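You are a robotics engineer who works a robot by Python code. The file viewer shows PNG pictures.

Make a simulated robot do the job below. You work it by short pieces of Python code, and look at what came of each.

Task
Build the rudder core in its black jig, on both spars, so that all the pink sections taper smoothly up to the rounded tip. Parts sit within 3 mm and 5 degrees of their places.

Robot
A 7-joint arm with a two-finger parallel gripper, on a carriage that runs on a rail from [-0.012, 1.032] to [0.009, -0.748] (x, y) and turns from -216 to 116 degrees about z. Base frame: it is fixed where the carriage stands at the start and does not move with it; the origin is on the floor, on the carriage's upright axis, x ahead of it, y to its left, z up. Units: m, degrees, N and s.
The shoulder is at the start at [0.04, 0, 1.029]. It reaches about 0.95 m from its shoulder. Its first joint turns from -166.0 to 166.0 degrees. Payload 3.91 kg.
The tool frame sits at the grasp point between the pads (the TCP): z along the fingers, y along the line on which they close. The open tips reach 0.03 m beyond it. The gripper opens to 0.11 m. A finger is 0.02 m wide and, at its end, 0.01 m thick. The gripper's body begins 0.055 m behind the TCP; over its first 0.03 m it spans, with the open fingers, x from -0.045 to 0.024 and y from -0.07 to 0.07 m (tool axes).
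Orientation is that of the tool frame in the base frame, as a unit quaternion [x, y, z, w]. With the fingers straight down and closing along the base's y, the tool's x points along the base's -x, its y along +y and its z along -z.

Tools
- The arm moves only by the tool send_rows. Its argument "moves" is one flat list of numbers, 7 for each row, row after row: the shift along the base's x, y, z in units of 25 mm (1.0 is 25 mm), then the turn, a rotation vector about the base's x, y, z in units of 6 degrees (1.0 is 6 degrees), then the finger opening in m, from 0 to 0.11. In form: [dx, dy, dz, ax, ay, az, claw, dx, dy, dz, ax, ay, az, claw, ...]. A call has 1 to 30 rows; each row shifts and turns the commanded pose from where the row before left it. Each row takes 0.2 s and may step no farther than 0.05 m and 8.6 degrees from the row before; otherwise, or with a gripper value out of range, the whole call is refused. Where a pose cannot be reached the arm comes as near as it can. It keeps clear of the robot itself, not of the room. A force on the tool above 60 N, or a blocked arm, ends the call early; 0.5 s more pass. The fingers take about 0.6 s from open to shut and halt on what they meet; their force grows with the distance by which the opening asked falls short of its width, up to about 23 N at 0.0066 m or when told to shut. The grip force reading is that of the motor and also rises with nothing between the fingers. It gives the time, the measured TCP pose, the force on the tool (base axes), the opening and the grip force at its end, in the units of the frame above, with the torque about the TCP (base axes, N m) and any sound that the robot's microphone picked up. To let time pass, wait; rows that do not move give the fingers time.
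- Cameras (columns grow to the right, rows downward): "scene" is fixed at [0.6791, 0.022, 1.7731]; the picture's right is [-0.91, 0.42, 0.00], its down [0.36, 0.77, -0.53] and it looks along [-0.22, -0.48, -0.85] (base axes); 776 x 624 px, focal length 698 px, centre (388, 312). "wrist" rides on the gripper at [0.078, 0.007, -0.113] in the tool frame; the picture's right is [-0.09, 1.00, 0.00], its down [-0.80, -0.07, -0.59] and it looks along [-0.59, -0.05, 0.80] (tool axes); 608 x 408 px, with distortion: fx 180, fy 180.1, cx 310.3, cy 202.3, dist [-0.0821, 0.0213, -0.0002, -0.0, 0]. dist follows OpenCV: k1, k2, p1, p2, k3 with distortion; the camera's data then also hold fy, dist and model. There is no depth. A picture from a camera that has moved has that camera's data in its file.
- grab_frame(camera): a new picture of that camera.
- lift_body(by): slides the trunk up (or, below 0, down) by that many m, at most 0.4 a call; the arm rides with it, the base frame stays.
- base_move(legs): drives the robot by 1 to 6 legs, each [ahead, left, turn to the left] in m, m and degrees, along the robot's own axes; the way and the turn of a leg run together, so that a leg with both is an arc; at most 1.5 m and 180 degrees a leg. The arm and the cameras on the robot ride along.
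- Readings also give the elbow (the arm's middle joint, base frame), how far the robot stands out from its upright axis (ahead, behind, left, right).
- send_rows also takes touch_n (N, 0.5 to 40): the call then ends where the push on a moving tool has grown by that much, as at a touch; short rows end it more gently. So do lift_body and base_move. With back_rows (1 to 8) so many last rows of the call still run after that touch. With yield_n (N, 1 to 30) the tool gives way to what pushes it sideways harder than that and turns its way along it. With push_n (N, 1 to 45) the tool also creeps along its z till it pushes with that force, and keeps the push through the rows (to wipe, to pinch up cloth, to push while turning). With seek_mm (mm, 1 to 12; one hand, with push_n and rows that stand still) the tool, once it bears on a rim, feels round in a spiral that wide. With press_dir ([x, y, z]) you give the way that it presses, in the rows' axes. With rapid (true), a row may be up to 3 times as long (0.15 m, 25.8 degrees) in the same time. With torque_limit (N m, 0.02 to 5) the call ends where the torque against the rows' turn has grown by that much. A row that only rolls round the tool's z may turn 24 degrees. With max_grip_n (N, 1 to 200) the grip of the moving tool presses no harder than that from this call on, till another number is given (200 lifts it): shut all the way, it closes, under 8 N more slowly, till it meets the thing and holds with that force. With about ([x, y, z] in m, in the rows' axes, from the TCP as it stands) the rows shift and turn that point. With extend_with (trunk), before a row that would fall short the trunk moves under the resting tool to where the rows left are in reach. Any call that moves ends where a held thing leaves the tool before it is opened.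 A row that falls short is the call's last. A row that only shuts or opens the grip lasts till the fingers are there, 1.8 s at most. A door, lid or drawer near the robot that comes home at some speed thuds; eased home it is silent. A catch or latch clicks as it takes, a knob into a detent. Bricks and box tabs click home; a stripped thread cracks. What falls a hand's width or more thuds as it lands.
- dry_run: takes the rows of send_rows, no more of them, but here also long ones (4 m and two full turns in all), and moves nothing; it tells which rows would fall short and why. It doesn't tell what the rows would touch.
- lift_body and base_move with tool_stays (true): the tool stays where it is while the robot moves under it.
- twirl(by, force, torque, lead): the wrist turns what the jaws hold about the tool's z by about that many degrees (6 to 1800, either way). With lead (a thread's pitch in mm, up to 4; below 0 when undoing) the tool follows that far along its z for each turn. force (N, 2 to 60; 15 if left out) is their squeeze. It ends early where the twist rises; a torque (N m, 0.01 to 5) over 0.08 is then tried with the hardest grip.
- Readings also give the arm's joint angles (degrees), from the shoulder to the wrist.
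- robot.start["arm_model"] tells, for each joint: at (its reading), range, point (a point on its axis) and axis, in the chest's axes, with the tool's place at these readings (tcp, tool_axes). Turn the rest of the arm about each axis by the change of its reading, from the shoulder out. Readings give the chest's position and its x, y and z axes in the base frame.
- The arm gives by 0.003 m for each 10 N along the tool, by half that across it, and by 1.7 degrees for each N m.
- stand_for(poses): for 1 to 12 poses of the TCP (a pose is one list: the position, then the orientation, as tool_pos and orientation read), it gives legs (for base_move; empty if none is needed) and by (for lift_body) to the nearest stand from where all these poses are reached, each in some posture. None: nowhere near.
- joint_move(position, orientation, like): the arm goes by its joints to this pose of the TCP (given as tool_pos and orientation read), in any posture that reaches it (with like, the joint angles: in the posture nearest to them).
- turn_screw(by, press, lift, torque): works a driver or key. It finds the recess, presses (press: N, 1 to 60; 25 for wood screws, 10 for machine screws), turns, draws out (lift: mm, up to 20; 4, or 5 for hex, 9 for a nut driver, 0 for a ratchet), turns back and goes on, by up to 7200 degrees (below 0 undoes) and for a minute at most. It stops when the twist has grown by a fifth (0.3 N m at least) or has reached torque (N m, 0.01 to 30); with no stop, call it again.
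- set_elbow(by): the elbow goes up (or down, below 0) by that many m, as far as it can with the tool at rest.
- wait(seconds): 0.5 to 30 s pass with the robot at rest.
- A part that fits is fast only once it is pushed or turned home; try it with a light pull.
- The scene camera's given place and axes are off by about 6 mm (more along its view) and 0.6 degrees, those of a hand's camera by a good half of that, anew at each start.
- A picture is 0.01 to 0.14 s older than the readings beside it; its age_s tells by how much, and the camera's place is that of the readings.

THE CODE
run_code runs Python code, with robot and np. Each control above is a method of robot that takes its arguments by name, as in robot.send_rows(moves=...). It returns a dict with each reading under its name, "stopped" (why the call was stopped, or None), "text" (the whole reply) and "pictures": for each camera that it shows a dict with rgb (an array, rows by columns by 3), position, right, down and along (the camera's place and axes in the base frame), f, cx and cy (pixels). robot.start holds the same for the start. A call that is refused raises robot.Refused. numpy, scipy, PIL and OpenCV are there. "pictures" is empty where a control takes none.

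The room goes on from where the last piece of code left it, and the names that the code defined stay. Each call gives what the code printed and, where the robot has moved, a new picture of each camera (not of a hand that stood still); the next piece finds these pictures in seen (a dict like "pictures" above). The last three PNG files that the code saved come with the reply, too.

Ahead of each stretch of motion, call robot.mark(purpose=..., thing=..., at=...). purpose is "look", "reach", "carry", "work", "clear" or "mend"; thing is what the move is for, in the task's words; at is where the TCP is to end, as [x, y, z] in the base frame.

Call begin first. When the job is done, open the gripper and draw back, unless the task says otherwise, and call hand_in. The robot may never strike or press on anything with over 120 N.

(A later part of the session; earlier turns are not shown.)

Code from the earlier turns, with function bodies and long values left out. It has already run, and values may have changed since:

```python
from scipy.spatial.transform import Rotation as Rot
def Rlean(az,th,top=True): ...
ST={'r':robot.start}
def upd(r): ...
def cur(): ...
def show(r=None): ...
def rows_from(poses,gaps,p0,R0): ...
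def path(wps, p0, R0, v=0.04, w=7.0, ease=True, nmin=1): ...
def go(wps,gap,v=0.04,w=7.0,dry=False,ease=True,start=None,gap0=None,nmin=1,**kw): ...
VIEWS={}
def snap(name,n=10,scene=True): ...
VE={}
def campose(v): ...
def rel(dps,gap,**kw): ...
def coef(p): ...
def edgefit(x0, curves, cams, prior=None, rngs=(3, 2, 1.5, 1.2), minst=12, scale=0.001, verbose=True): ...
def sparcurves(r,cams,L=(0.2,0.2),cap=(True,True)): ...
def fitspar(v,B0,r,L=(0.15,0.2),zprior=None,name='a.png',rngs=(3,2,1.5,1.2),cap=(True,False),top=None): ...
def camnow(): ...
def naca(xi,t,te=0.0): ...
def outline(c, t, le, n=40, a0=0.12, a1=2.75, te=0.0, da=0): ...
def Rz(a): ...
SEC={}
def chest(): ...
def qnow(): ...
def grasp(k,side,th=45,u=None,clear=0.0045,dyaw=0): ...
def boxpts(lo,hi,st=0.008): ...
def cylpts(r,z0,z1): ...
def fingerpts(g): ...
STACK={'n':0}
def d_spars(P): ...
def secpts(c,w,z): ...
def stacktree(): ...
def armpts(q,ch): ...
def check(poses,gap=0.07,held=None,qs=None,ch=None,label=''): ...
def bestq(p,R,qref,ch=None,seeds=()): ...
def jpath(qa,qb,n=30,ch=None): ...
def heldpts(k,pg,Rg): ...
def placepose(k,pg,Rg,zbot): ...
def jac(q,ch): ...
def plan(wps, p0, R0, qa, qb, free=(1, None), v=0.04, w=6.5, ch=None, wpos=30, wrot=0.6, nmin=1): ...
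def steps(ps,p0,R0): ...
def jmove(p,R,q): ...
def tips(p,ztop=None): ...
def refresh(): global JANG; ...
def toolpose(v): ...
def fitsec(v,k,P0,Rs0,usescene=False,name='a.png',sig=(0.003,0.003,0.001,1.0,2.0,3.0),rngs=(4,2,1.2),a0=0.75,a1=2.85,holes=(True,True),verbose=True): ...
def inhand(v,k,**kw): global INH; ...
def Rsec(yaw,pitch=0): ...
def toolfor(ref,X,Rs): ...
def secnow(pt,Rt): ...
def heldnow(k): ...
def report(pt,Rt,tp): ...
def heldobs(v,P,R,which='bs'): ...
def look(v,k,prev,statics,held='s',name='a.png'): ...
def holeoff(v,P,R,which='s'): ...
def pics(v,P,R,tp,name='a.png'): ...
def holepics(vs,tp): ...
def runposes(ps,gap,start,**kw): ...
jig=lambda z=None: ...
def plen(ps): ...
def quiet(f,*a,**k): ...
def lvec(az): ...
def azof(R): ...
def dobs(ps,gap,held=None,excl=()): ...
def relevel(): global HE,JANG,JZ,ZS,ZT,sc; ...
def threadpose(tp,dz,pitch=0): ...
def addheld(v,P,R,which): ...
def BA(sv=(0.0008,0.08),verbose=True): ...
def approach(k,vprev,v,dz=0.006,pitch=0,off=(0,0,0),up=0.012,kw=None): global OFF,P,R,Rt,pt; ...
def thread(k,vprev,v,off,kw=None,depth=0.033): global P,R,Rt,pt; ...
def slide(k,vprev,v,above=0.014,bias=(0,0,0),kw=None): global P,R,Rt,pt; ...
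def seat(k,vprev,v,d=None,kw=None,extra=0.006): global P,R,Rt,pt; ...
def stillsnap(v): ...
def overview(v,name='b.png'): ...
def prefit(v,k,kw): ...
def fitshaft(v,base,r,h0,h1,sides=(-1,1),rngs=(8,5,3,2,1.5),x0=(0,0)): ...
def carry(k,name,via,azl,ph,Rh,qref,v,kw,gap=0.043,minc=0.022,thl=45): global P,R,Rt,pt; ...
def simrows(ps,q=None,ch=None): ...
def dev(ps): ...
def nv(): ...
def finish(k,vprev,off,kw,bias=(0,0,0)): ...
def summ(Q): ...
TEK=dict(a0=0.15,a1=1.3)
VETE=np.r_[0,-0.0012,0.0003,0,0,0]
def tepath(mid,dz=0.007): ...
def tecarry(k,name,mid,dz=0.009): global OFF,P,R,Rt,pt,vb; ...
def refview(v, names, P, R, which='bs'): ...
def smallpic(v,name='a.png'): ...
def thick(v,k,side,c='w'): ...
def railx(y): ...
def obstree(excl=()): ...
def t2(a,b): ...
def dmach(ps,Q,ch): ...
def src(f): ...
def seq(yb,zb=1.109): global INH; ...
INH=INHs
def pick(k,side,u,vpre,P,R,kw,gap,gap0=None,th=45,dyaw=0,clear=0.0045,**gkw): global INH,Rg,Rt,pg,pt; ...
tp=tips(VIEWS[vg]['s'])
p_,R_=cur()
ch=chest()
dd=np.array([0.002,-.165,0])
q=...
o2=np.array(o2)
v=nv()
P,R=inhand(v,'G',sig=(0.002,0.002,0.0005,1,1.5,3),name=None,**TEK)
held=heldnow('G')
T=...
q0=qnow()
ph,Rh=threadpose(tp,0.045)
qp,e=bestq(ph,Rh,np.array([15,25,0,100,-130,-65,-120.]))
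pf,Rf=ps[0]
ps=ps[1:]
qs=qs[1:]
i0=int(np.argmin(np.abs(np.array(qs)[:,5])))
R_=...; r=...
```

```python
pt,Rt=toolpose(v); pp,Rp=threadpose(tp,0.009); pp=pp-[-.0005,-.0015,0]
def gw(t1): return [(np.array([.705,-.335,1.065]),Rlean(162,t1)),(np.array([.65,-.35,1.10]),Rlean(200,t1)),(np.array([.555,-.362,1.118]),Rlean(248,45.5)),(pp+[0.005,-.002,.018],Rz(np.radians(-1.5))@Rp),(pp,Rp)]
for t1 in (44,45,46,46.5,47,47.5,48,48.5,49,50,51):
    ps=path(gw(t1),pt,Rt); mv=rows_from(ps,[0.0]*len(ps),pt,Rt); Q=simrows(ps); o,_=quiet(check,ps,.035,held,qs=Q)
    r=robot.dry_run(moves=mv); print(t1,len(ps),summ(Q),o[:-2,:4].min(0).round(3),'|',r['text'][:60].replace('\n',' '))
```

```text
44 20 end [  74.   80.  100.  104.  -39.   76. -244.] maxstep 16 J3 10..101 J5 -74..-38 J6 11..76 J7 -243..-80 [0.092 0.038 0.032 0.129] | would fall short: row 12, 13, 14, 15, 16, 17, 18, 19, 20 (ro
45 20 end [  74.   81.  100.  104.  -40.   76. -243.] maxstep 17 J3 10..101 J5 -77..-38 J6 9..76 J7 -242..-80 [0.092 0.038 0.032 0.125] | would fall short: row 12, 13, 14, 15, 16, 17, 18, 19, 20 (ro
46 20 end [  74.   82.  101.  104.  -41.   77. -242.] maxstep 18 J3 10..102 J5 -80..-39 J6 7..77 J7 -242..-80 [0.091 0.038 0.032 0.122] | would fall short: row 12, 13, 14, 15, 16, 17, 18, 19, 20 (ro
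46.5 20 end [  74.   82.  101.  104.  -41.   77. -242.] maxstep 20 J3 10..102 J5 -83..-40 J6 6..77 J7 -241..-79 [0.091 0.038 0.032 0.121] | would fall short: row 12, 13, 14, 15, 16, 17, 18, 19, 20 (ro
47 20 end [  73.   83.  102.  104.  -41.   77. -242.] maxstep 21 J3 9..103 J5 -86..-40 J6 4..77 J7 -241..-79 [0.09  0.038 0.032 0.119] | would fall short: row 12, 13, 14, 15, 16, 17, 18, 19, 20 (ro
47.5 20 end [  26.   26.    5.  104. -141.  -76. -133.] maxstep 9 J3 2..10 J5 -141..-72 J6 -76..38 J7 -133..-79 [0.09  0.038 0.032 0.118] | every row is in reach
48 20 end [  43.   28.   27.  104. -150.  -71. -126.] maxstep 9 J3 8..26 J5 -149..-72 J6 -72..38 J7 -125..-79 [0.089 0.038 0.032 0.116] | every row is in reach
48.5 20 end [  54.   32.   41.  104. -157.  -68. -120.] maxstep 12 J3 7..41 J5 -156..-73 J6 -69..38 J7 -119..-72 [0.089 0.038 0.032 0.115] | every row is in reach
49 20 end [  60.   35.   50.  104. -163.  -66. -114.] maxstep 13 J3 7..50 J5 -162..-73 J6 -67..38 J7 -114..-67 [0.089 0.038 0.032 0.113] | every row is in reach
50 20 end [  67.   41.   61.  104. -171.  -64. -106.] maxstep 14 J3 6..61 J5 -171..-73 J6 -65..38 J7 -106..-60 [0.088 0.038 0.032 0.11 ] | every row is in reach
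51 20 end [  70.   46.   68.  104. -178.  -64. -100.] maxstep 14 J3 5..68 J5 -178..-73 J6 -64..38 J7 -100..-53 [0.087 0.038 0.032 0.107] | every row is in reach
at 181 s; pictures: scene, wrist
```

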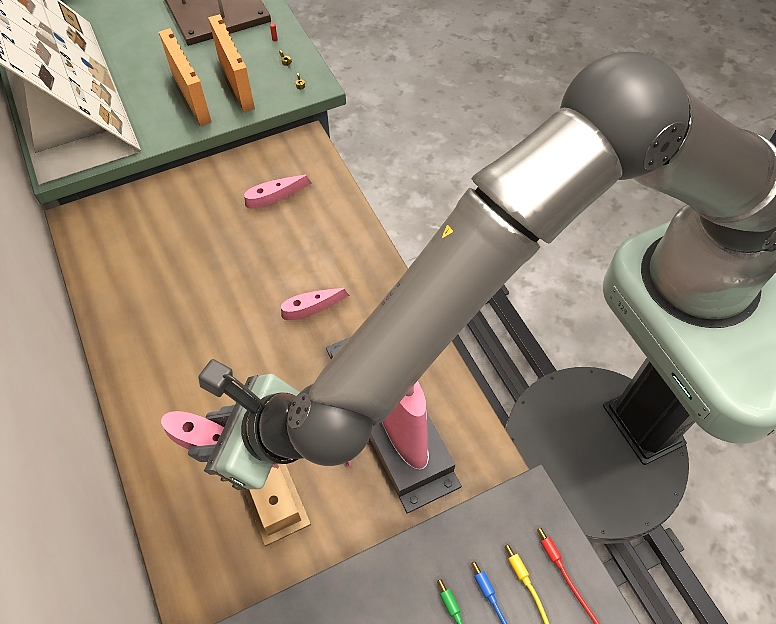

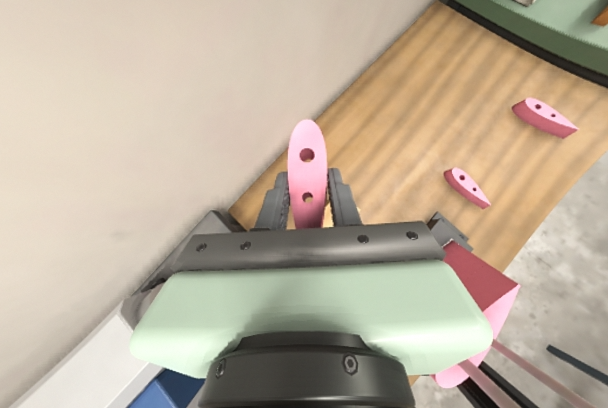

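```python
W=gw(48.0); ps=path(W,pt,Rt); mv=rows_from(ps,[0.0]*len(ps),pt,Rt)
n1=next(i for i,(p,R_) in enumerate(ps) if azof(R_)>203)+1; print(n1,ps[n1-1][0].round(3),simrows(ps[:n1])[-1].round())
r=upd(robot.send_rows(moves=mv[:7*n1])); show(r); assert not r['stopped'] and qnow()[5]<0
r2=robot.dry_run(moves=mv[7*n1:]); print(r2['text']); assert 'every row' in r2['text']
Q=simrows(ps[n1:]); print(summ(Q))
r=upd(robot.send_rows(moves=mv[7*n1:])); show(r); assert not r['stopped']
vb=nv(); snap(vb); VE[vb]=VETE.copy()
P,R=inhand(vb,'G',sig=(0.002,0.002,0.0005,1,1.5,3),name=None,**TEK); pt,Rt=toolpose(vb); report(pt,Rt,tp)
OFF=holeoff(vb,P,R,'bs'); pics(vb,P,R,tp); smallpic(vb,'b.png')
```

```text
10 [ 0.637 -0.352  1.104] [  35.   24.   25.  109. -119.  -23.  -94.]
stop: None | t 183.9 pos [0.635, -0.3538, 1.1062] q [0.889, 0.216, 0.392, -0.095] F [0.1, 0.3, 0.0] T [0.02, 0.02, 0.01] gap 0.0328 grip 14.9 
   J [39.4, 24.2, 30.1, 109.1, -123.1, -21.9, -91.4] elbow [0.1998, -0.4049, 1.4453]
    {"joints allow a turn about the tool's z of": [270.0, -110.0]}
every row is in reach
end [  48.   30.   33.  104. -152.  -69. -123.] maxstep 7 J3 30..32 J5 -152..-126 J6 -70..-28 J7 -123..-94
stop: None | t 186.5 pos [0.4977, -0.35, 1.0838] q [0.641, 0.67, 0.258, -0.273] F [0.3, -0.1, 0.4] T [0.0, 0.01, 0.05] gap 0.0328 grip 14.6 
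   J [46.6, 29.0, 30.7, 104.4, -151.5, -69.6, -124.3] elbow [0.2035, -0.4434, 1.426]
    {"joints allow a turn about the tool's z of": [310.0, -50.0]}
fit rms px 0.19 n 124
 corr mm [-0.05 -0.04 -0.06] deg [0.1  0.18 0.14] grow [0.03 0.  ]
big-tip [0.7 0.6 8.9] small-tip [0.7 0.8 8.9] yaw -0.4 pitch -0.1 roll 0.1
scene says [[-0.8  0.8  0. ]
 [-1.   0.6  0. ]]
at 186 s; pictures: scene, wrist, a.png, b.png
```

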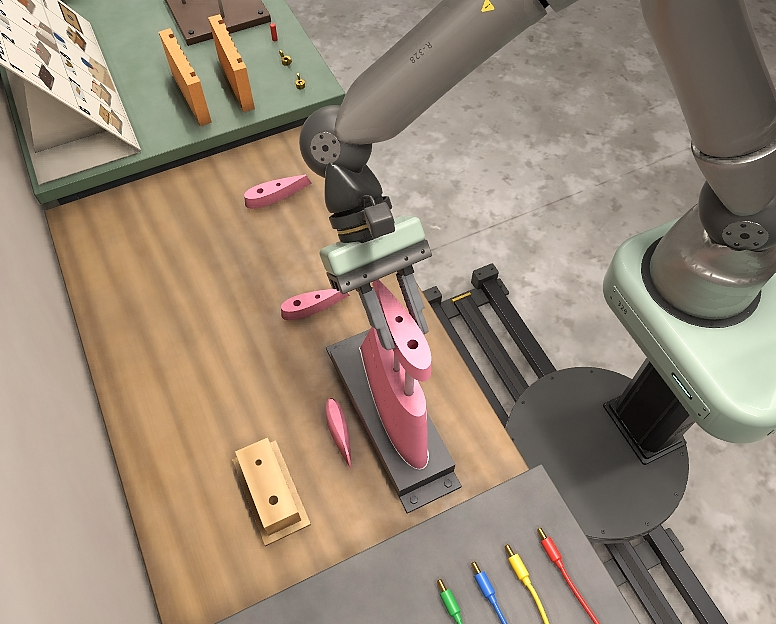

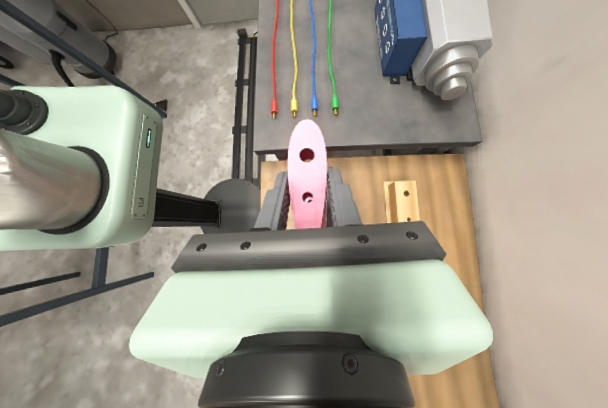

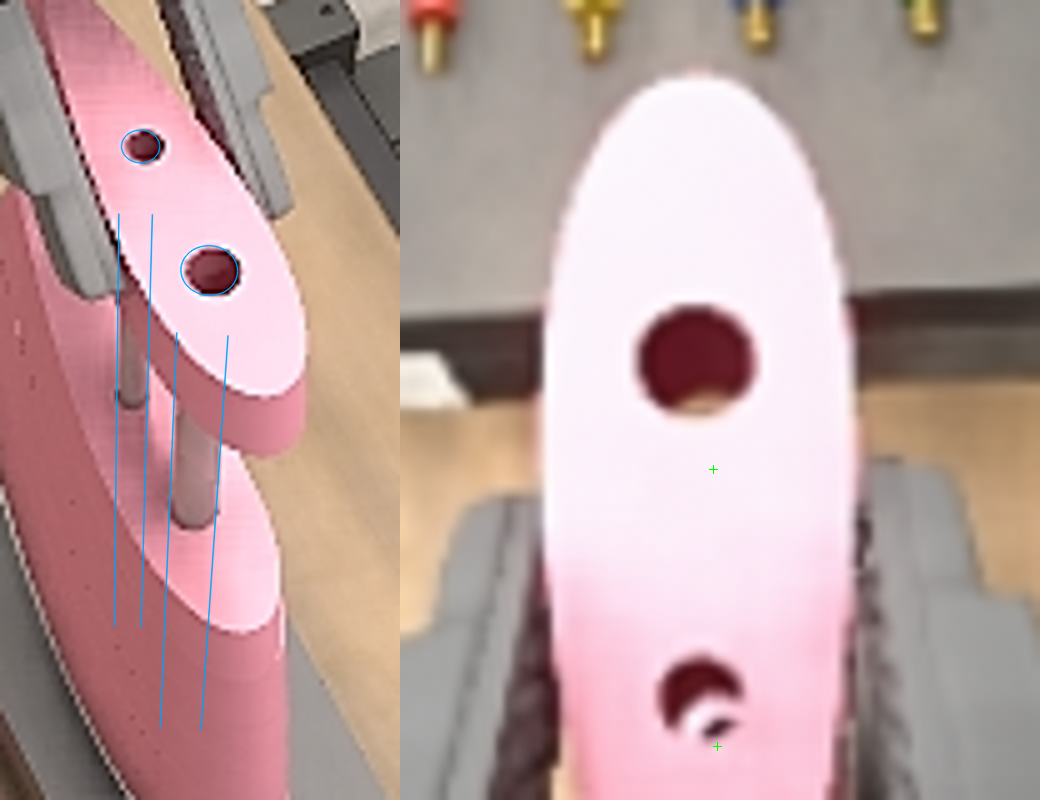

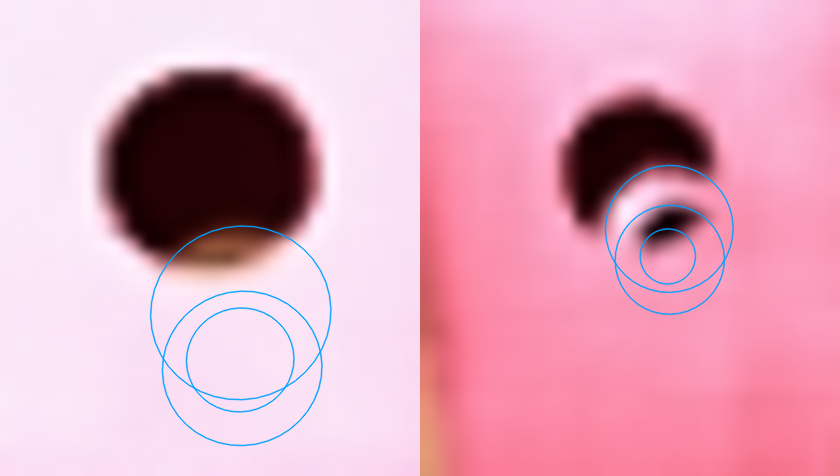

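```python
v3=finish('G',vb,OFF*0.6,TEK)
```

```text
shift [-0.2 -1.2 -8.9]
stop: None | t 189.1 pos [0.4976, -0.3535, 1.0401] q [0.641, 0.67, 0.258, -0.273] F [0.4, -0.4, -0.9] T [0.01, -0.02, 0.0] gap 0.0328 grip 14.5 
   J [47.0, 33.8, 31.1, 106.1, -153.1, -64.1, -126.5] elbow [0.222, -0.4624, 1.4102]
    {"joints allow a turn about the tool's z of": [320.0, -50.0]}
 corr mm [-0.14  0.04 -0.06] deg [ 0.01 -0.06  0.23] grow [-0.03  0.  ]
big-tip [  0.9  -0.  212.5] small-tip [  0.8  -0.1 212.6] yaw -0.2 pitch -0.1 roll 0.2
in-hand change deg 0.23 mm 0.16
clear [0.019 0.011 0.011 0.111] -0.0 [  46.   40.   30.  107. -154.  -59. -129.]
stop: None | t 190.2 pos [0.4952, -0.352, 0.9962] q [0.641, 0.669, 0.258, -0.273] F [0.1, 1.0, -0.4] T [0.0, 0.01, 0.0] gap 0.0328 grip 15.0 
   J [44.0, 37.6, 27.2, 107.3, -151.8, -60.2, -130.6] elbow [0.2438, -0.4682, 1.3901]
    {"joints allow a turn about the tool's z of": [330.0, -50.0]}
 corr mm [-0.27 -0.03 -0.04] deg [-0.    0.05  0.47] grow [-0.03  0.  ]
big-tip [-2.1  1.9 13. ] small-tip [-1.9  1.9 13. ] yaw 0.3 pitch 0.1 roll 0.1
tips [[-2.0, 1.5], [-2.1, 1.8]]
shift [ 1.8 -0.8] h 0.013
stop: stopped in row 7: the force on the tool changed by as much as was asked; the commanded pose now lies on the row's line, as far along as the tool got | t 192.1 pos [0.499, -0.3528, 0.9827] q [0.64, 0.669, 0.259, -0.274] F [1.0, 0.3, 0.3] T [0.07, 0.02, -0.01] gap 0.0328 grip 14.5 
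   J [41.4, 38.6, 23.8, 106.9, -150.1, -60.0, -132.9] elbow [0.2517, -0.4621, 1.3864]
    {"joints allow a turn about the tool's z of": [330.0, -50.0], 'stopped in row 7': "the force on the tool changed by as much as was asked; the commanded pose now lies on the row's line, as far along as the tool got"}
 corr mm [-0.05 -0.02 -0.05] deg [-0.01 -0.21 -0.15] grow [-0.  0.]
big-tip [ 0.6  0.4 -0. ] small-tip [ 0.7  0.4 -0. ] yaw 0.2 pitch -0.1 roll 0.0
tips [[0.1, 0.4], [-0.1, 0.9]]
at 192 s; pictures: scene, wrist, a.png
```

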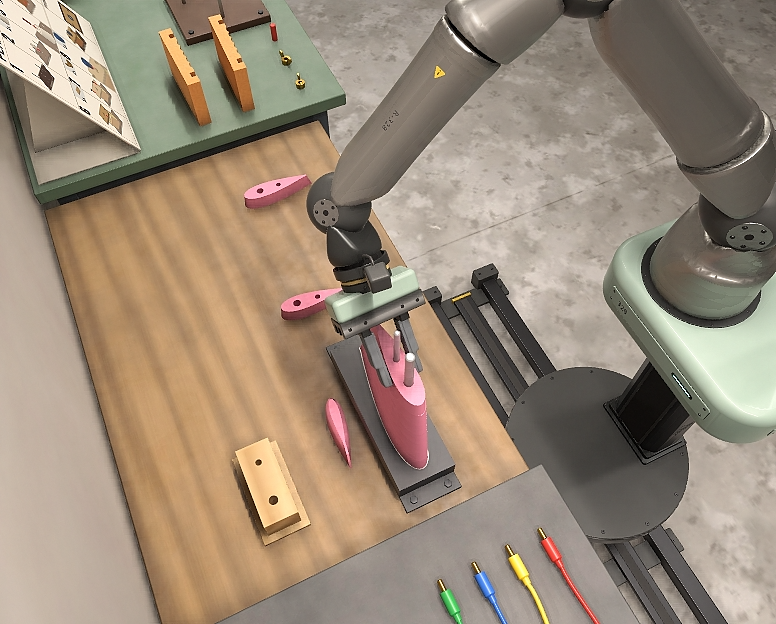

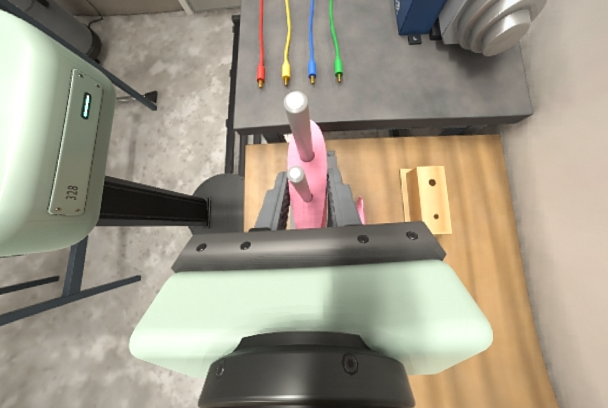

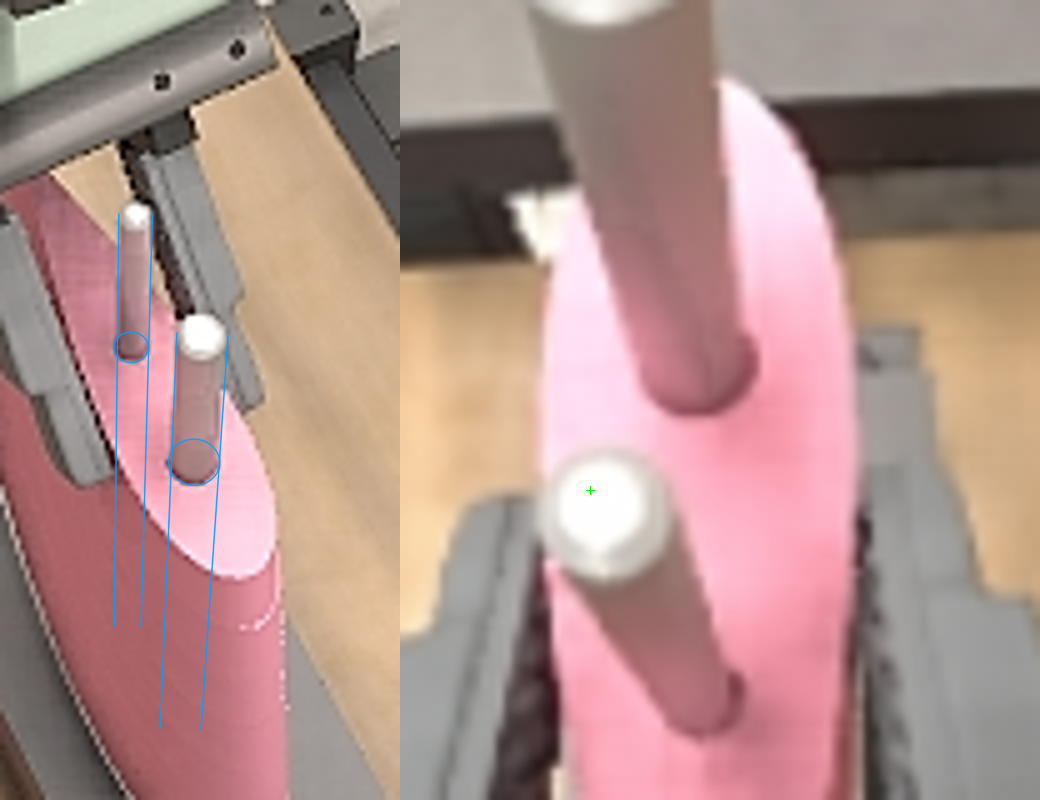

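```python
STACK['n']=7
pt,Rt=toolpose(v3); gap=0.051
pg,Rg,az=grasp('H','TE',u=0.017); pre=pg+[-0.004,0,0.045]
pb=pt+0.035*lvec(270)+[0,0,.04]
wps=[(pb,Rt),(np.array([.49,-.53,1.02]),Rlean(240,45)),(np.array([.495,-.76,.915]),Rlean(195,45)),(pre,Rg)]
ps=path(wps,pt,Rt); Q=simrows(ps); o,_=check(ps,gap,qs=Q); print(summ(Q),o[:6,:2].round(3)); dobs(ps,gap,excl=('H',))
mv=[0,0,0,0,0,0,gap]+rows_from(ps,[gap]*len(ps),pt,Rt); print(len(mv)//7, robot.dry_run(moves=mv)['text'])
```

```text
min: body,fing,held,arm to core | zbody zheld zarm | -xmax ymin -ikerr
   [ 0.037  0.011  0.011  0.134  0.843  0.808  0.927 -0.578 -0.941  0.   ] [ 0  0  0  0 15 15 15  0 15  0] n 16 J end [  66.   68.    7.   69. -119.  -39. -113.]
end [  66.   68.    7.   69. -119.  -39. -113.] maxstep 5 J3 6..23 J5 -150..-118 J6 -67..-38 J7 -132..-112 [[0.037 0.011]
 [0.072 0.025]
 [0.096 0.029]
 [0.118 0.038]
 [0.139 0.054]
 [0.158 0.078]]
   others: body,fing,held [0.099 0.115 0.115] [15 15 15]
17 every row is in reach
at 192 s; pictures: scene, wrist
```

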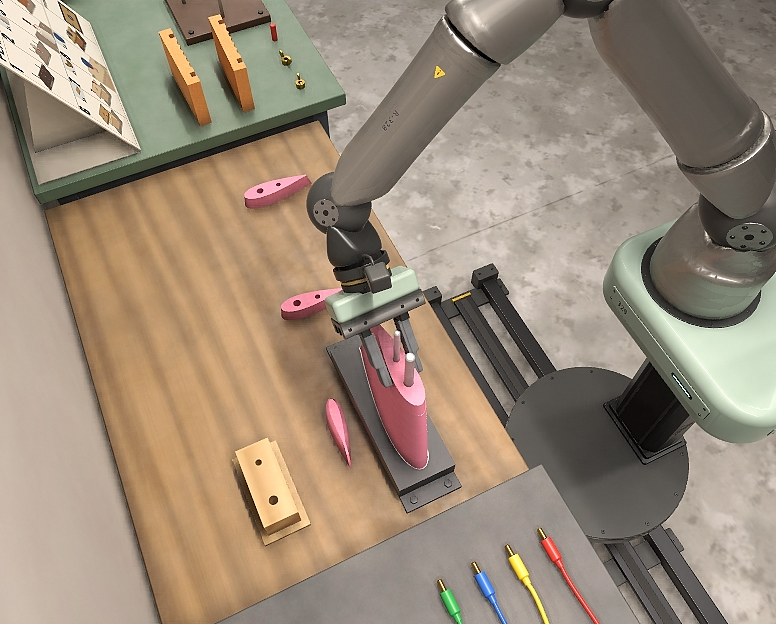

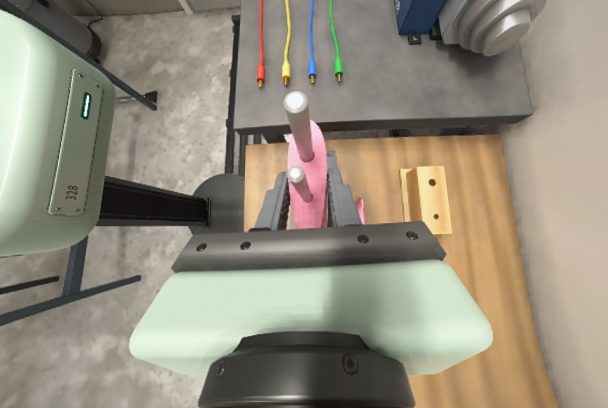

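```python
robot.mark(purpose='clear',thing='seventh pink section',at=pb.tolist())
rel([(0,0,0)],gap)
robot.mark(purpose='reach',thing='eighth pink section',at=pg.tolist())
r=go(wps,gap,start=(pt,Rt)); assert not r['stopped']
vp=nv(); P,R=prefit(vp,'H',TEK); print(P,np.degrees(np.arctan2(R[1,0],R[0,0])))
```

```text
stop: None | t 192.7 pos [0.4979, -0.3526, 0.9819] q [0.64, 0.669, 0.259, -0.274] F [-0.2, -0.2, 0.4] T [0.03, 0.0, 0.02] gap 0.0507 grip 0.0 
   J [41.4, 38.5, 23.8, 107.0, -150.0, -59.9, -132.9] elbow [0.2517, -0.4621, 1.3864]
    {'mean force': [0.07, -0.35, 0.5], "joints allow a turn about the tool's z of": [330.0, -50.0]}
stop: None | t 196.3 pos [0.4894, -0.8645, 0.8373] q [0.923, 0.004, 0.385, -0.004] F [-0.3, 0.4, -0.4] T [-0.04, -0.02, 0.0] gap 0.0507 grip 0.1 
   J [66.1, 68.2, 7.1, 68.9, -118.4, -39.0, -113.5] elbow [0.1941, -0.6353, 1.2166]
    {"joints allow a turn about the tool's z of": [290.0, -80.0]}
fit rms px 0.19 n 128
 corr mm [-1.29  0.4  -0.74] deg [ 0.   -0.01  0.35] grow [0.1 0. ]
tips [[0.0, 0.8], [-0.3, 0.2]]
[ 0.533  -0.8669  0.784 ] -179.34604985329668
at 196 s; pictures: scene, wrist, a.png, b.png
```

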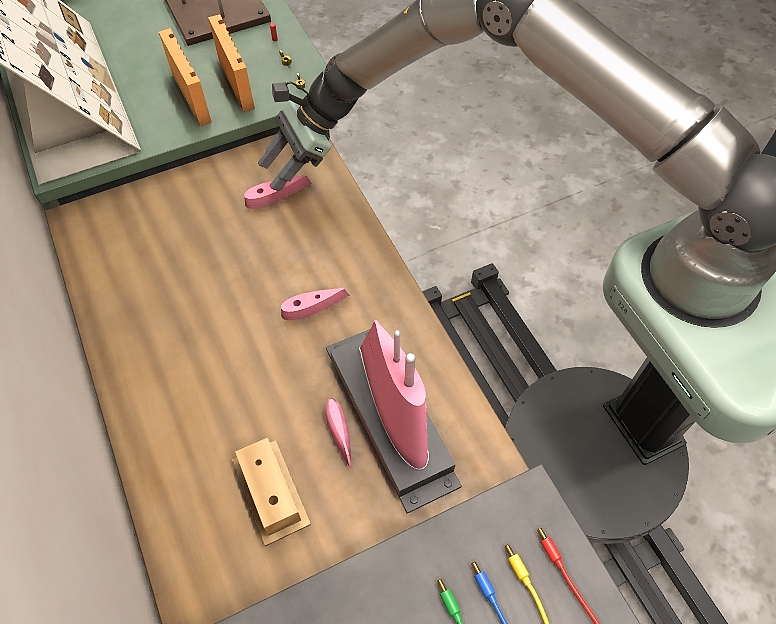

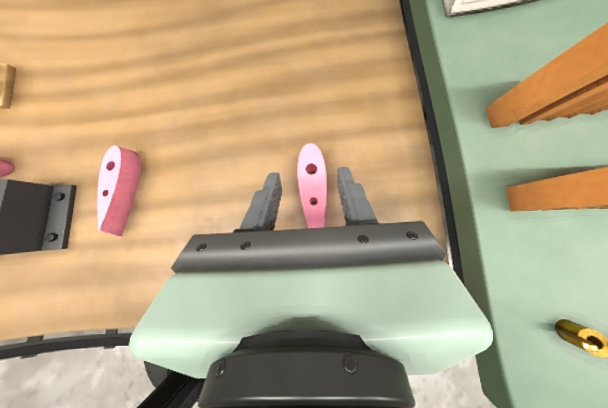

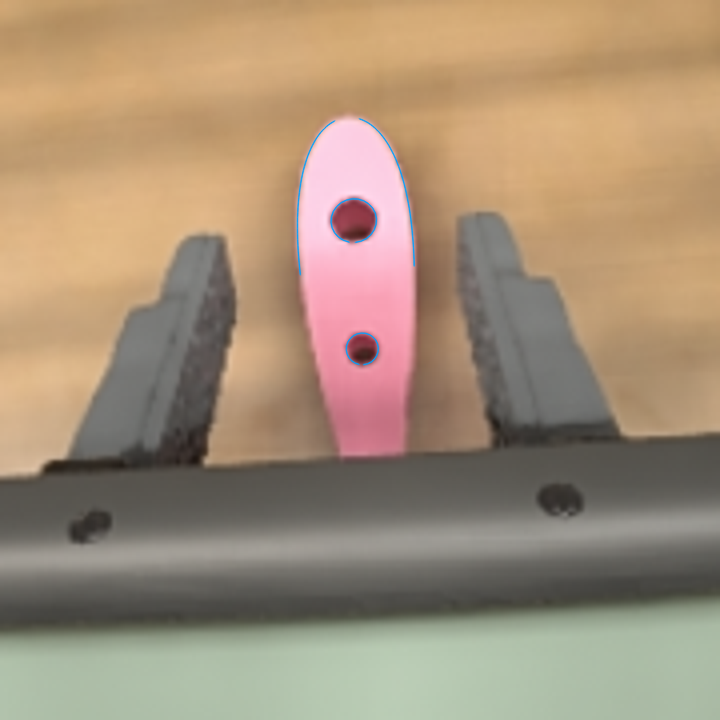

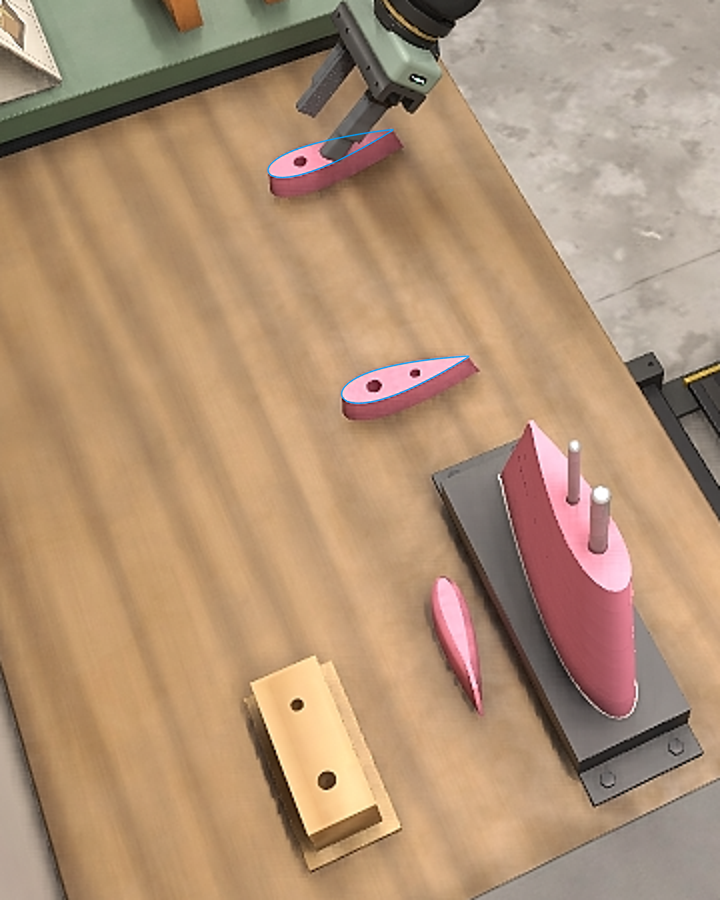

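```python
tp=tips(VIEWS[vp]['s'])
vg=pick('H','TE',0.017,vp,P,R,TEK,0.049,gap0=0.051)
assert ST['r']['grip_force']>10 and 0.028<ST['r']['finger_gap']<0.036
mid=[((0.485,-0.72,0.93),Rlean(210,45)),((0.493,-0.54,1.085),Rlean(245,45))]
tecarry('H','eighth pink section',mid); smallpic(vb,'b.png')
```

```text
others: body,fing,held [0.083 0.111 0.111] [2 2 2]
stop: None | t 197.4 pos [0.4925, -0.8666, 0.7916] q [0.925, 0.005, 0.38, 0.0] F [0.0, -0.2, -0.4] T [0.0, -0.02, 0.0] gap 0.049 grip 0.1 
   J [65.5, 74.2, 6.9, 64.2, -117.6, -38.1, -115.2] elbow [0.205, -0.6385, 1.1788]
    {"joints allow a turn about the tool's z of": [290.0, -80.0]}
 corr mm [0.76 0.66 0.71] deg [0.   0.02 0.02] grow [-0.02  0.  ]
err [0.  0.4 0.5]
stop: None | t 198.8 pos [0.4925, -0.8666, 0.7917] q [0.925, 0.005, 0.38, 0.0] F [0.5, 0.0, -0.7] T [0.0, 0.01, -0.01] gap 0.0306 grip 14.0 
   J [65.5, 74.2, 6.9, 64.3, -117.6, -38.1, -115.2] elbow [0.205, -0.6385, 1.1788]
    {'mean force': [0.18, -0.07, 0.18], "joints allow a turn about the tool's z of": [290.0, -80.0]}
fit rms px 0.17 n 128
 corr mm [-0.03  0.27 -0.07] deg [ 0.01  0.07 -0.08] grow [-0.01  0.  ]
in hand [ 0.0222 -0.0002  0.0319]
end [  42.   27.   23.  105. -146.  -70. -127.] maxstep 6 J3 5..23 J5 -146..-118 J6 -75..-38 J7 -127..-112 [0.12  0.047 0.04  0.217]
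stop: None | t 203.0 pos [0.4942, -0.3482, 1.0831] q [0.653, 0.655, 0.268, -0.269] F [0.9, -0.3, -0.2] T [0.0, 0.0, -0.01] gap 0.0306 grip 13.5 
   J [42.3, 26.7, 24.1, 106.6, -146.5, -69.1, -126.9] elbow [0.2042, -0.424, 1.4333]
    {"joints allow a turn about the tool's z of": [310.0, -60.0]}
fit rms px 0.19 n 122
 corr mm [ 0.02  0.01 -0.06] deg [0.02 0.2  0.1 ] grow [0.03 0.  ]
big-tip [-2.5  3.6  9. ] small-tip [-2.5  4.   9. ] yaw -0.4 pitch 0.1 roll -0.2
scene says [[-0.3  1.2  0. ]
 [-0.5  1.   0. ]]
at 203 s; pictures: scene, wrist, a.png, b.png
```

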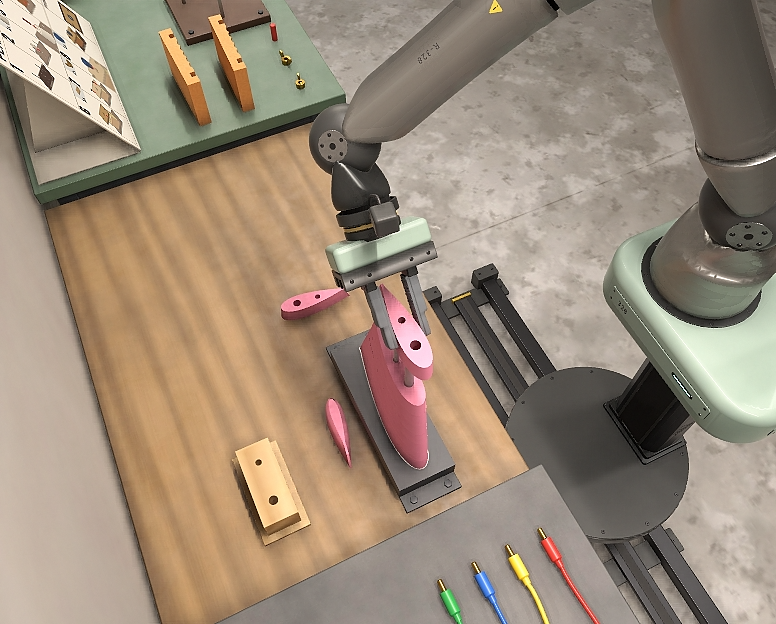

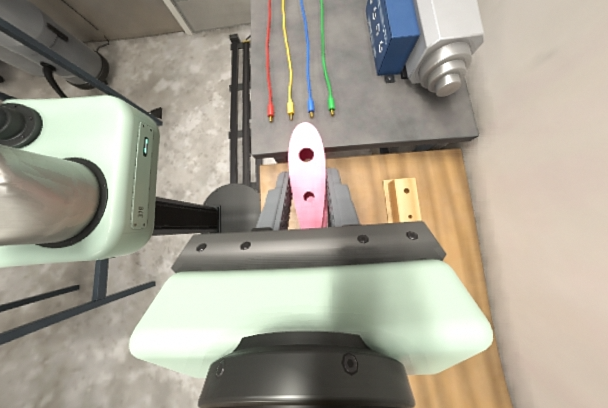

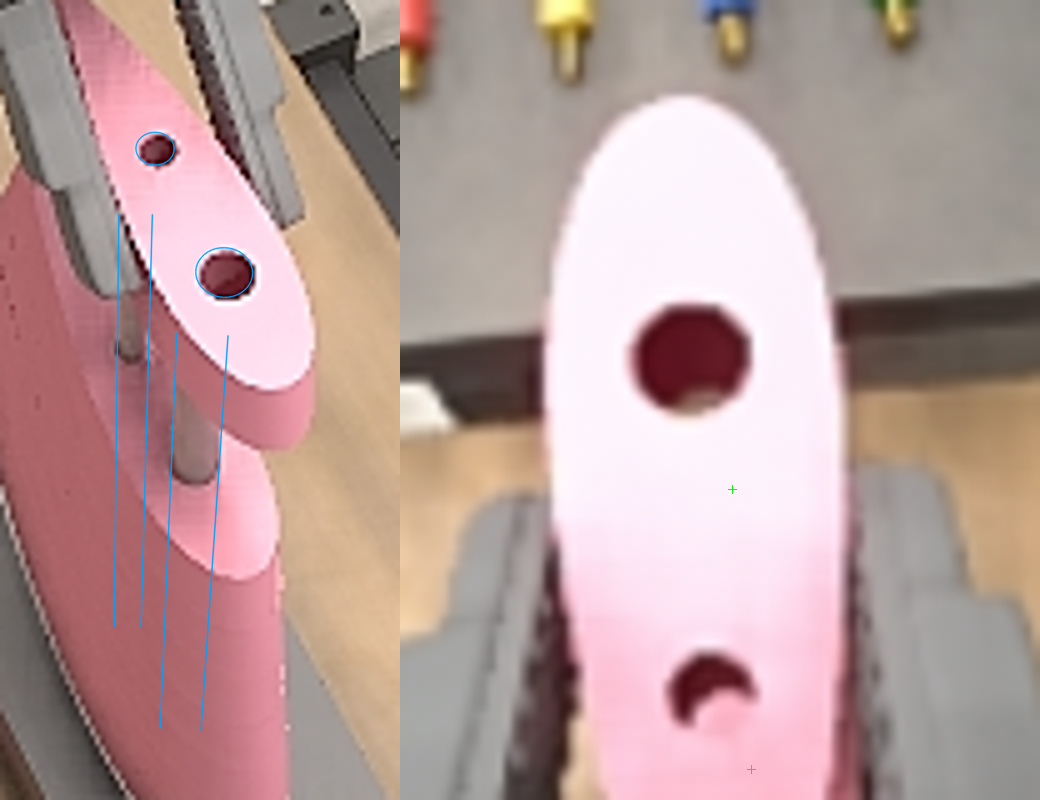

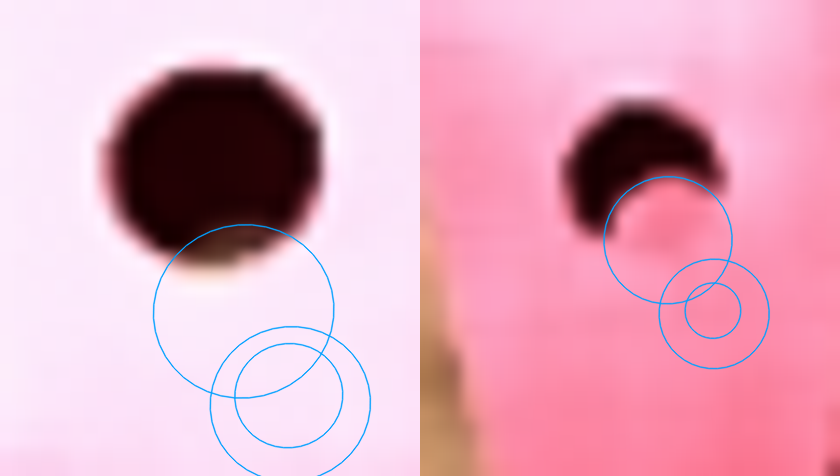

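```python
v3=finish('H',vb,OFF*0.6,TEK)
```

```text
shift [ 2.7 -4.4 -9. ]
stop: None | t 205.7 pos [0.4986, -0.3557, 1.0352] q [0.655, 0.654, 0.268, -0.268] F [0.1, -0.4, -0.4] T [-0.02, 0.0, -0.03] gap 0.0306 grip 13.7 
   J [41.7, 31.9, 23.0, 107.1, -147.1, -64.5, -130.1] elbow [0.2285, -0.445, 1.4127]
    {"joints allow a turn about the tool's z of": [320.0, -50.0]}
 corr mm [-0.15 -0.04 -0.06] deg [ 0.01  0.03 -0.16] grow [-0.05  0.  ]
big-tip [  1.7  -2.1 210.4] small-tip [  1.4  -2.2 210.4] yaw -0.5 pitch -0.1 roll -0.1
in-hand change deg 0.16 mm 0.17
clear [0.029 0.006 0.006 0.126] -0.0 [  41.   35.   23.  108. -148.  -62. -132.]
stop: None | t 206.4 pos [0.4969, -0.354, 1.0225] q [0.652, 0.657, 0.266, -0.268] F [0.5, 0.3, 0.0] T [-0.01, 0.05, -0.03] gap 0.0306 grip 13.9 
   J [41.4, 33.4, 22.8, 107.6, -147.3, -63.0, -131.3] elbow [0.2321, -0.4467, 1.4095]
    {"joints allow a turn about the tool's z of": [320.0, -50.0]}
 corr mm [-0.07  0.02 -0.08] deg [ 0.   -0.03  0.05] grow [-0.06  0.  ]
big-tip [ 0.2  0.2 15. ] small-tip [ 0.2  0.1 15. ] yaw 0.0 pitch 0.0 roll -0.1
tips [[-0.0, -0.8], [0.2, -0.1]]
shift [-0.1  1.2] h 0.015
stop: stopped in row 7: the force on the tool changed by as much as was asked; the commanded pose now lies on the row's line, as far along as the tool got | t 208.3 pos [0.4974, -0.3519, 1.0072] q [0.651, 0.657, 0.267, -0.27] F [-0.2, -0.8, 0.7] T [0.04, 0.02, 0.01] gap 0.0306 grip 13.3 
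   J [41.1, 34.7, 22.6, 108.1, -147.2, -61.5, -132.3] elbow [0.2357, -0.4497, 1.401]
    {"joints allow a turn about the tool's z of": [330.0, -50.0], 'stopped in row 7': "the force on the tool changed by as much as was asked; the commanded pose now lies on the row's line, as far along as the tool got"}
 corr mm [-0.01  0.03 -0.05] deg [0.01 0.09 0.06] grow [-0.06  0.  ]
big-tip [-0.3  1.   1.3] small-tip [-0.3  0.9  1.2] yaw 0.1 pitch 0.2 roll -0.1
tips [[-0.5, 1.3], [0.0, 1.1]]
at 208 s; pictures: scene, wrist, a.png
```

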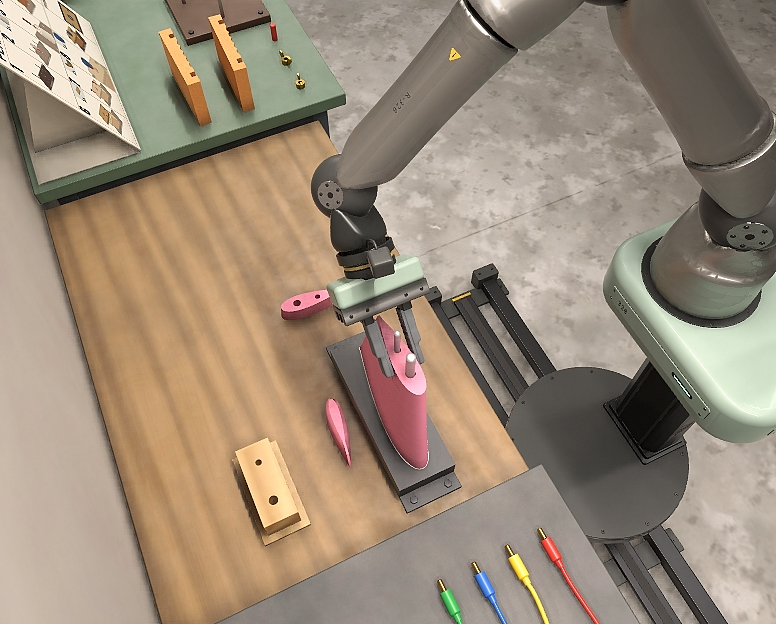

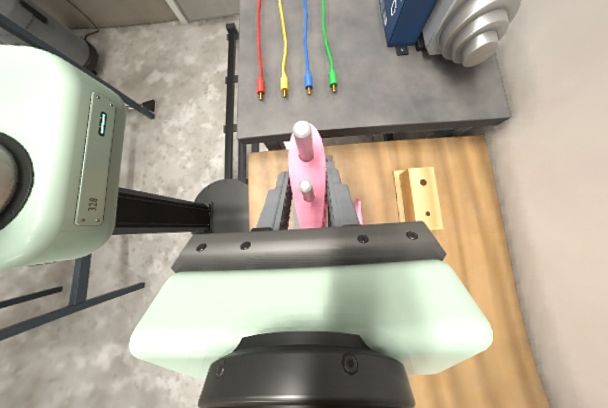

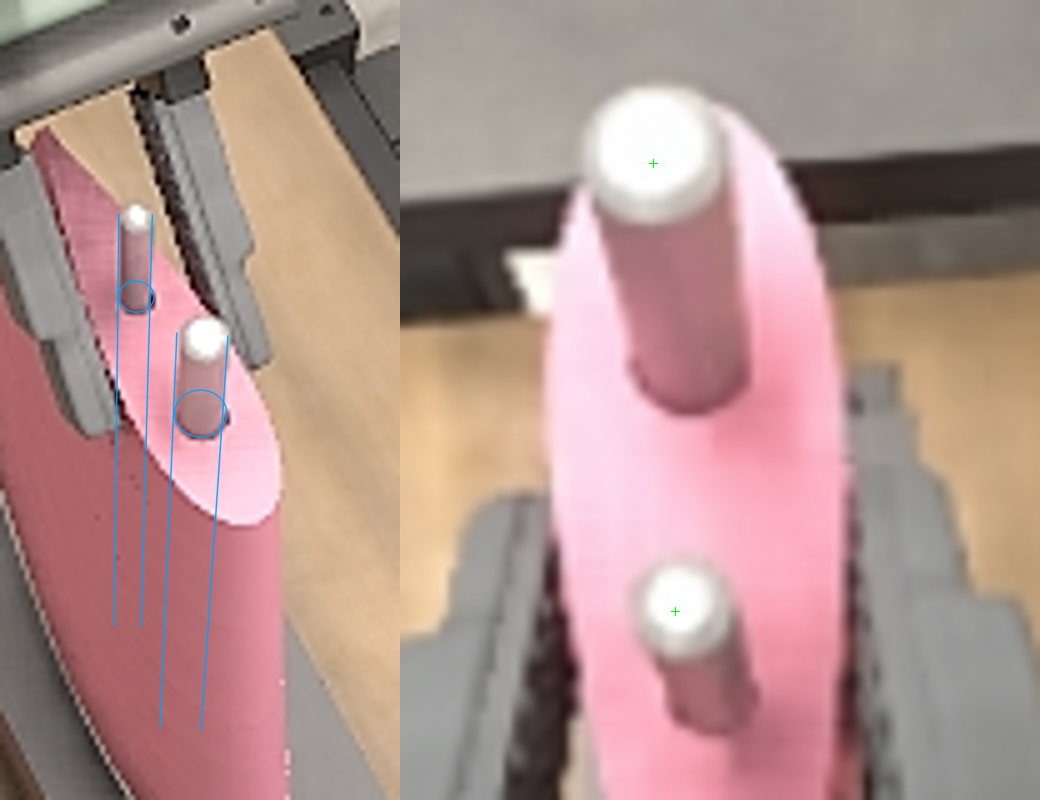

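```python
STACK['n']=8
pt,Rt=toolpose(v3); gap=0.049; INHs=INH
pb=pt+0.035*lvec(270)+[0,0,.035]
for th,dy in ((45,0),(42,2),(38,2)):
    pg,Rg,az=grasp('I','TE',u=0.016,th=th,dyaw=dy); pre=pg+[-0.004,0,0.045]
    wps=[(pb,Rt),(np.array([.497,-.49,1.02]),Rlean(245,45)),(np.array([.51,-.585,.92]),Rlean(200,th)),(pre,Rg)]
    ps=path(wps,pt,Rt); ps2=path([(pg,Rg)],pre,Rg,v=.018); Q=simrows(ps+ps2); o,_=check(ps+ps2,gap,qs=Q); print(summ(Q),o[:8,:2].round(3).tolist()); dobs(ps+ps2,gap,excl=('I',))
    mv=rows_from(ps+ps2,[gap]*len(ps+ps2),pt,Rt); print(len(mv)//7, robot.dry_run(moves=mv)['text'])
    S=SEC['I']; INH=(Rg.T@(S['b']-pg),Rg.T@Rz(S['ang'])); pp,Rp=threadpose(tp,0.009)
    w2=[(pg+[0,0,.03],Rg),(np.array([.512,-.585,.95]),Rlean(205,th)),(np.array([.497,-.50,1.09]),Rlean(248,th)),(pp+[0,-0.05,0.04],Rz(np.radians(-5))@Rp),(pp+[0,-.004,.016],Rp),(pp,Rp)]
    ps3=path(w2,pg,Rg); Q3=simrows(ps3,Q[-1]); o,_=quiet(check,ps3,.035,heldnow('I'),qs=Q3); print('carry',summ(Q3),o[:-2,:4].min(0).round(3))
INH=INHs
```

```text
min: body,fing,held,arm to core | zbody zheld zarm | -xmax ymin -ikerr
   [ 0.049  0.012  0.012  0.141  0.798  0.763  0.882 -0.572 -0.686  0.   ] [ 0  0  0 17 17 17 17  0 10  0] n 18 J end [  51.   58.   11.  112.  -41.  -31. -181.]
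end [  51.   58.   11.  112.  -41.  -31. -181.] maxstep 23 J3 11..24 J5 -148..-41 J6 -68..-21 J7 -180..-128 [[0.049, 0.012], [0.08, 0.024], [0.099, 0.025], [0.114, 0.03], [0.122, 0.045], [0.125, 0.055], [0.124, 0.066], [0.122, 0.076]]
   others: body,fing,held [0.032 0.058 0.058] [17 17 17]
18 every row is in reach
carry end [  46.   28.   29.  105. -149.  -69. -125.] maxstep 24 J3 12..28 J5 -148..-42 J6 -74..-18 J7 -179..-121 [0.066 0.048 0.041 0.146]
 min: body,fing,held,arm to core | zbody zheld zarm | -xmax ymin -ikerr
   [ 0.049  0.012  0.012  0.143  0.802  0.763  0.89  -0.572 -0.686  0.   ] [ 0  0  0 17 17 17 17  0 11  0] n 18 J end [  51.   57.   11.  111.  -47.  -27. -176.]
end [  51.   57.   11.  111.  -47.  -27. -176.] maxstep 24 J3 11..23 J5 -148..-46 J6 -68..-17 J7 -176..-126 [[0.049, 0.012], [0.08, 0.024], [0.099, 0.025], [0.113, 0.03], [0.121, 0.044], [0.125, 0.054], [0.124, 0.065], [0.121, 0.074]]
   others: body,fing,held [0.036 0.06  0.06 ] [17 17 17]
18 every row is in reach
carry end [  44.   27.   27.  105. -151.  -69. -125.] maxstep 30 J3 12..29 J5 -151..-48 J6 -74..-14 J7 -174..-119 [0.07  0.05  0.042 0.149]
 min: body,fing,held,arm to core | zbody zheld zarm | -xmax ymin -ikerr
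   [ 0.049  0.012  0.012  0.139  0.808  0.763  0.9   -0.572 -0.685  0.   ] [ 0  0  0 17 17 17 17  0 11  0] n 18 J end [  49.   56.   10.  109.  -50.  -22. -170.]
end [  49.   56.   10.  109.  -50.  -22. -170.] maxstep 21 J3 9..26 J5 -148..-50 J6 -68..-11 J7 -170..-123 [[0.049, 0.012], [0.08, 0.024], [0.099, 0.025], [0.113, 0.03], [0.121, 0.044], [0.125, 0.055], [0.123, 0.065], [0.12, 0.074]]
   others: body,fing,held [0.04 0.06 0.06] [17 17 17]
18 every row is in reach
carry end [  40.   25.   25.  105. -152.  -68. -123.] maxstep 35 J3 11..25 J5 -152..-52 J6 -73..-12 J7 -168..-115 [0.07  0.05  0.042 0.145]
at 208 s; pictures: scene, wrist
```

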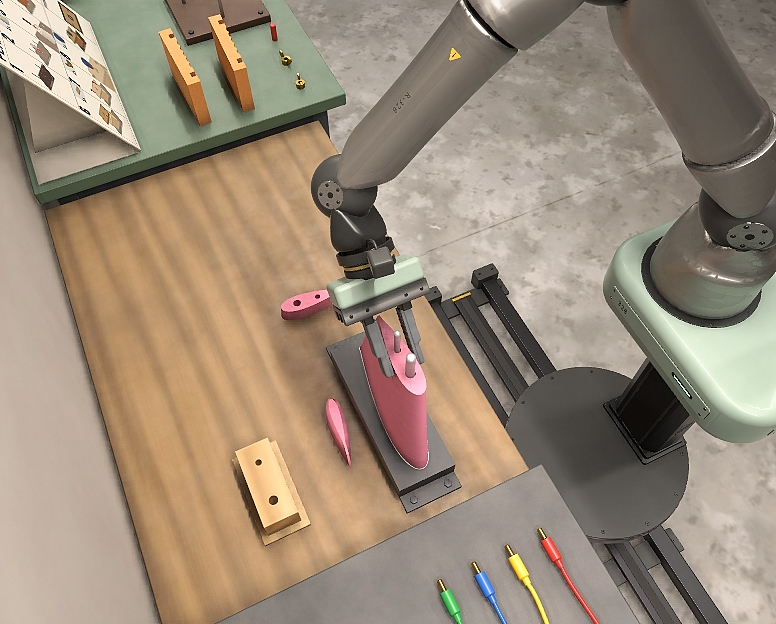

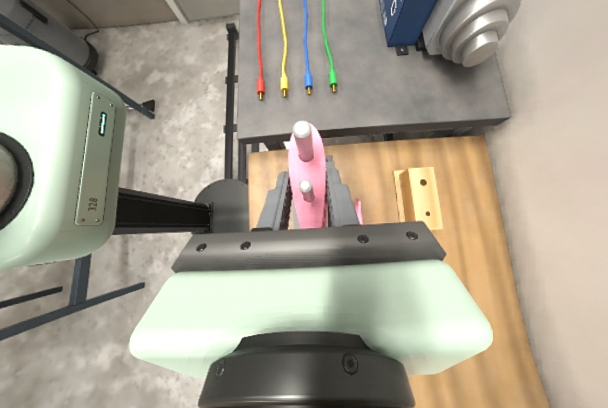

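```python
pg,Rg,az=grasp('I','TE',u=0.016,th=45,dyaw=3); pre=pg+[-0.004,0,0.045]
wps=[(pb,Rt),(np.array([.499,-.49,1.015]),Rlean(255,45)),(np.array([.51,-.59,.915]),Rlean(215,46)),(pre,Rg)]
ps=path(wps,pt,Rt); ps2=path([(pg,Rg)],pre,Rg,v=.018); Q=simrows(ps+ps2); o,_=check(ps+ps2,gap,qs=Q); print(summ(Q)); dobs(ps+ps2,gap,excl=('I',))
t=robot.dry_run(moves=rows_from(ps+ps2,[gap]*len(ps+ps2),pt,Rt))['text']; print(t); assert 'every row' in t and o[:,:4].min()>0.01
robot.mark(purpose='clear',thing='eighth pink section',at=pb.tolist())
rel([(0,0,0)],gap)
robot.mark(purpose='reach',thing='ninth pink section',at=pg.tolist())
r=go(wps,gap,start=(pt,Rt)); assert not r['stopped']
vp=nv(); P,R=prefit(vp,'I',TEK); print(P,np.degrees(np.arctan2(R[1,0],R[0,0])))
```

```text
min: body,fing,held,arm to core | zbody zheld zarm | -xmax ymin -ikerr
   [ 0.047  0.011  0.011  0.148  0.798  0.763  0.882 -0.572 -0.718  0.   ] [ 0  0  0 18 18 18 18  0  8  0] n 19 J end [  56.   59.   16.  111.  -46.  -28. -182.]
end [  56.   59.   16.  111.  -46.  -28. -182.] maxstep 23 J3 14..26 J5 -148..-45 J6 -68..-19 J7 -182..-130
   others: body,fing,held [0.036 0.06  0.06 ] [18 18 18]
every row is in reach
stop: None | t 208.9 pos [0.4973, -0.3519, 1.0072] q [0.651, 0.657, 0.267, -0.27] F [0.1, -0.3, 0.6] T [-0.01, -0.03, -0.01] gap 0.0485 grip 0.0 
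   J [41.1, 34.7, 22.6, 108.1, -147.2, -61.5, -132.4] elbow [0.2357, -0.4497, 1.401]
    {'mean force': [0.17, -0.37, 0.65], "joints allow a turn about the tool's z of": [330.0, -50.0]}
stop: None | t 212.6 pos [0.5171, -0.6045, 0.8343] q [0.924, -0.009, 0.382, 0.002] F [-0.3, -0.5, -0.1] T [-0.01, -0.02, 0.04] gap 0.0485 grip 0.1 
   J [51.5, 51.9, 10.3, 114.5, -51.9, -29.5, -171.5] elbow [0.2505, -0.5488, 1.3163]
    {"joints allow a turn about the tool's z of": [360.0, -80.0]}
fit rms px 0.17 n 128
 corr mm [-0.82  0.68 -0.59] deg [0.   0.01 0.07] grow [0.06 0.  ]
tips [[-0.4, 0.8], [-0.1, 1.0]]
[ 0.5588 -0.6085  0.784 ] 175.9969680058503
at 213 s; pictures: scene, wrist, a.png, b.png
```

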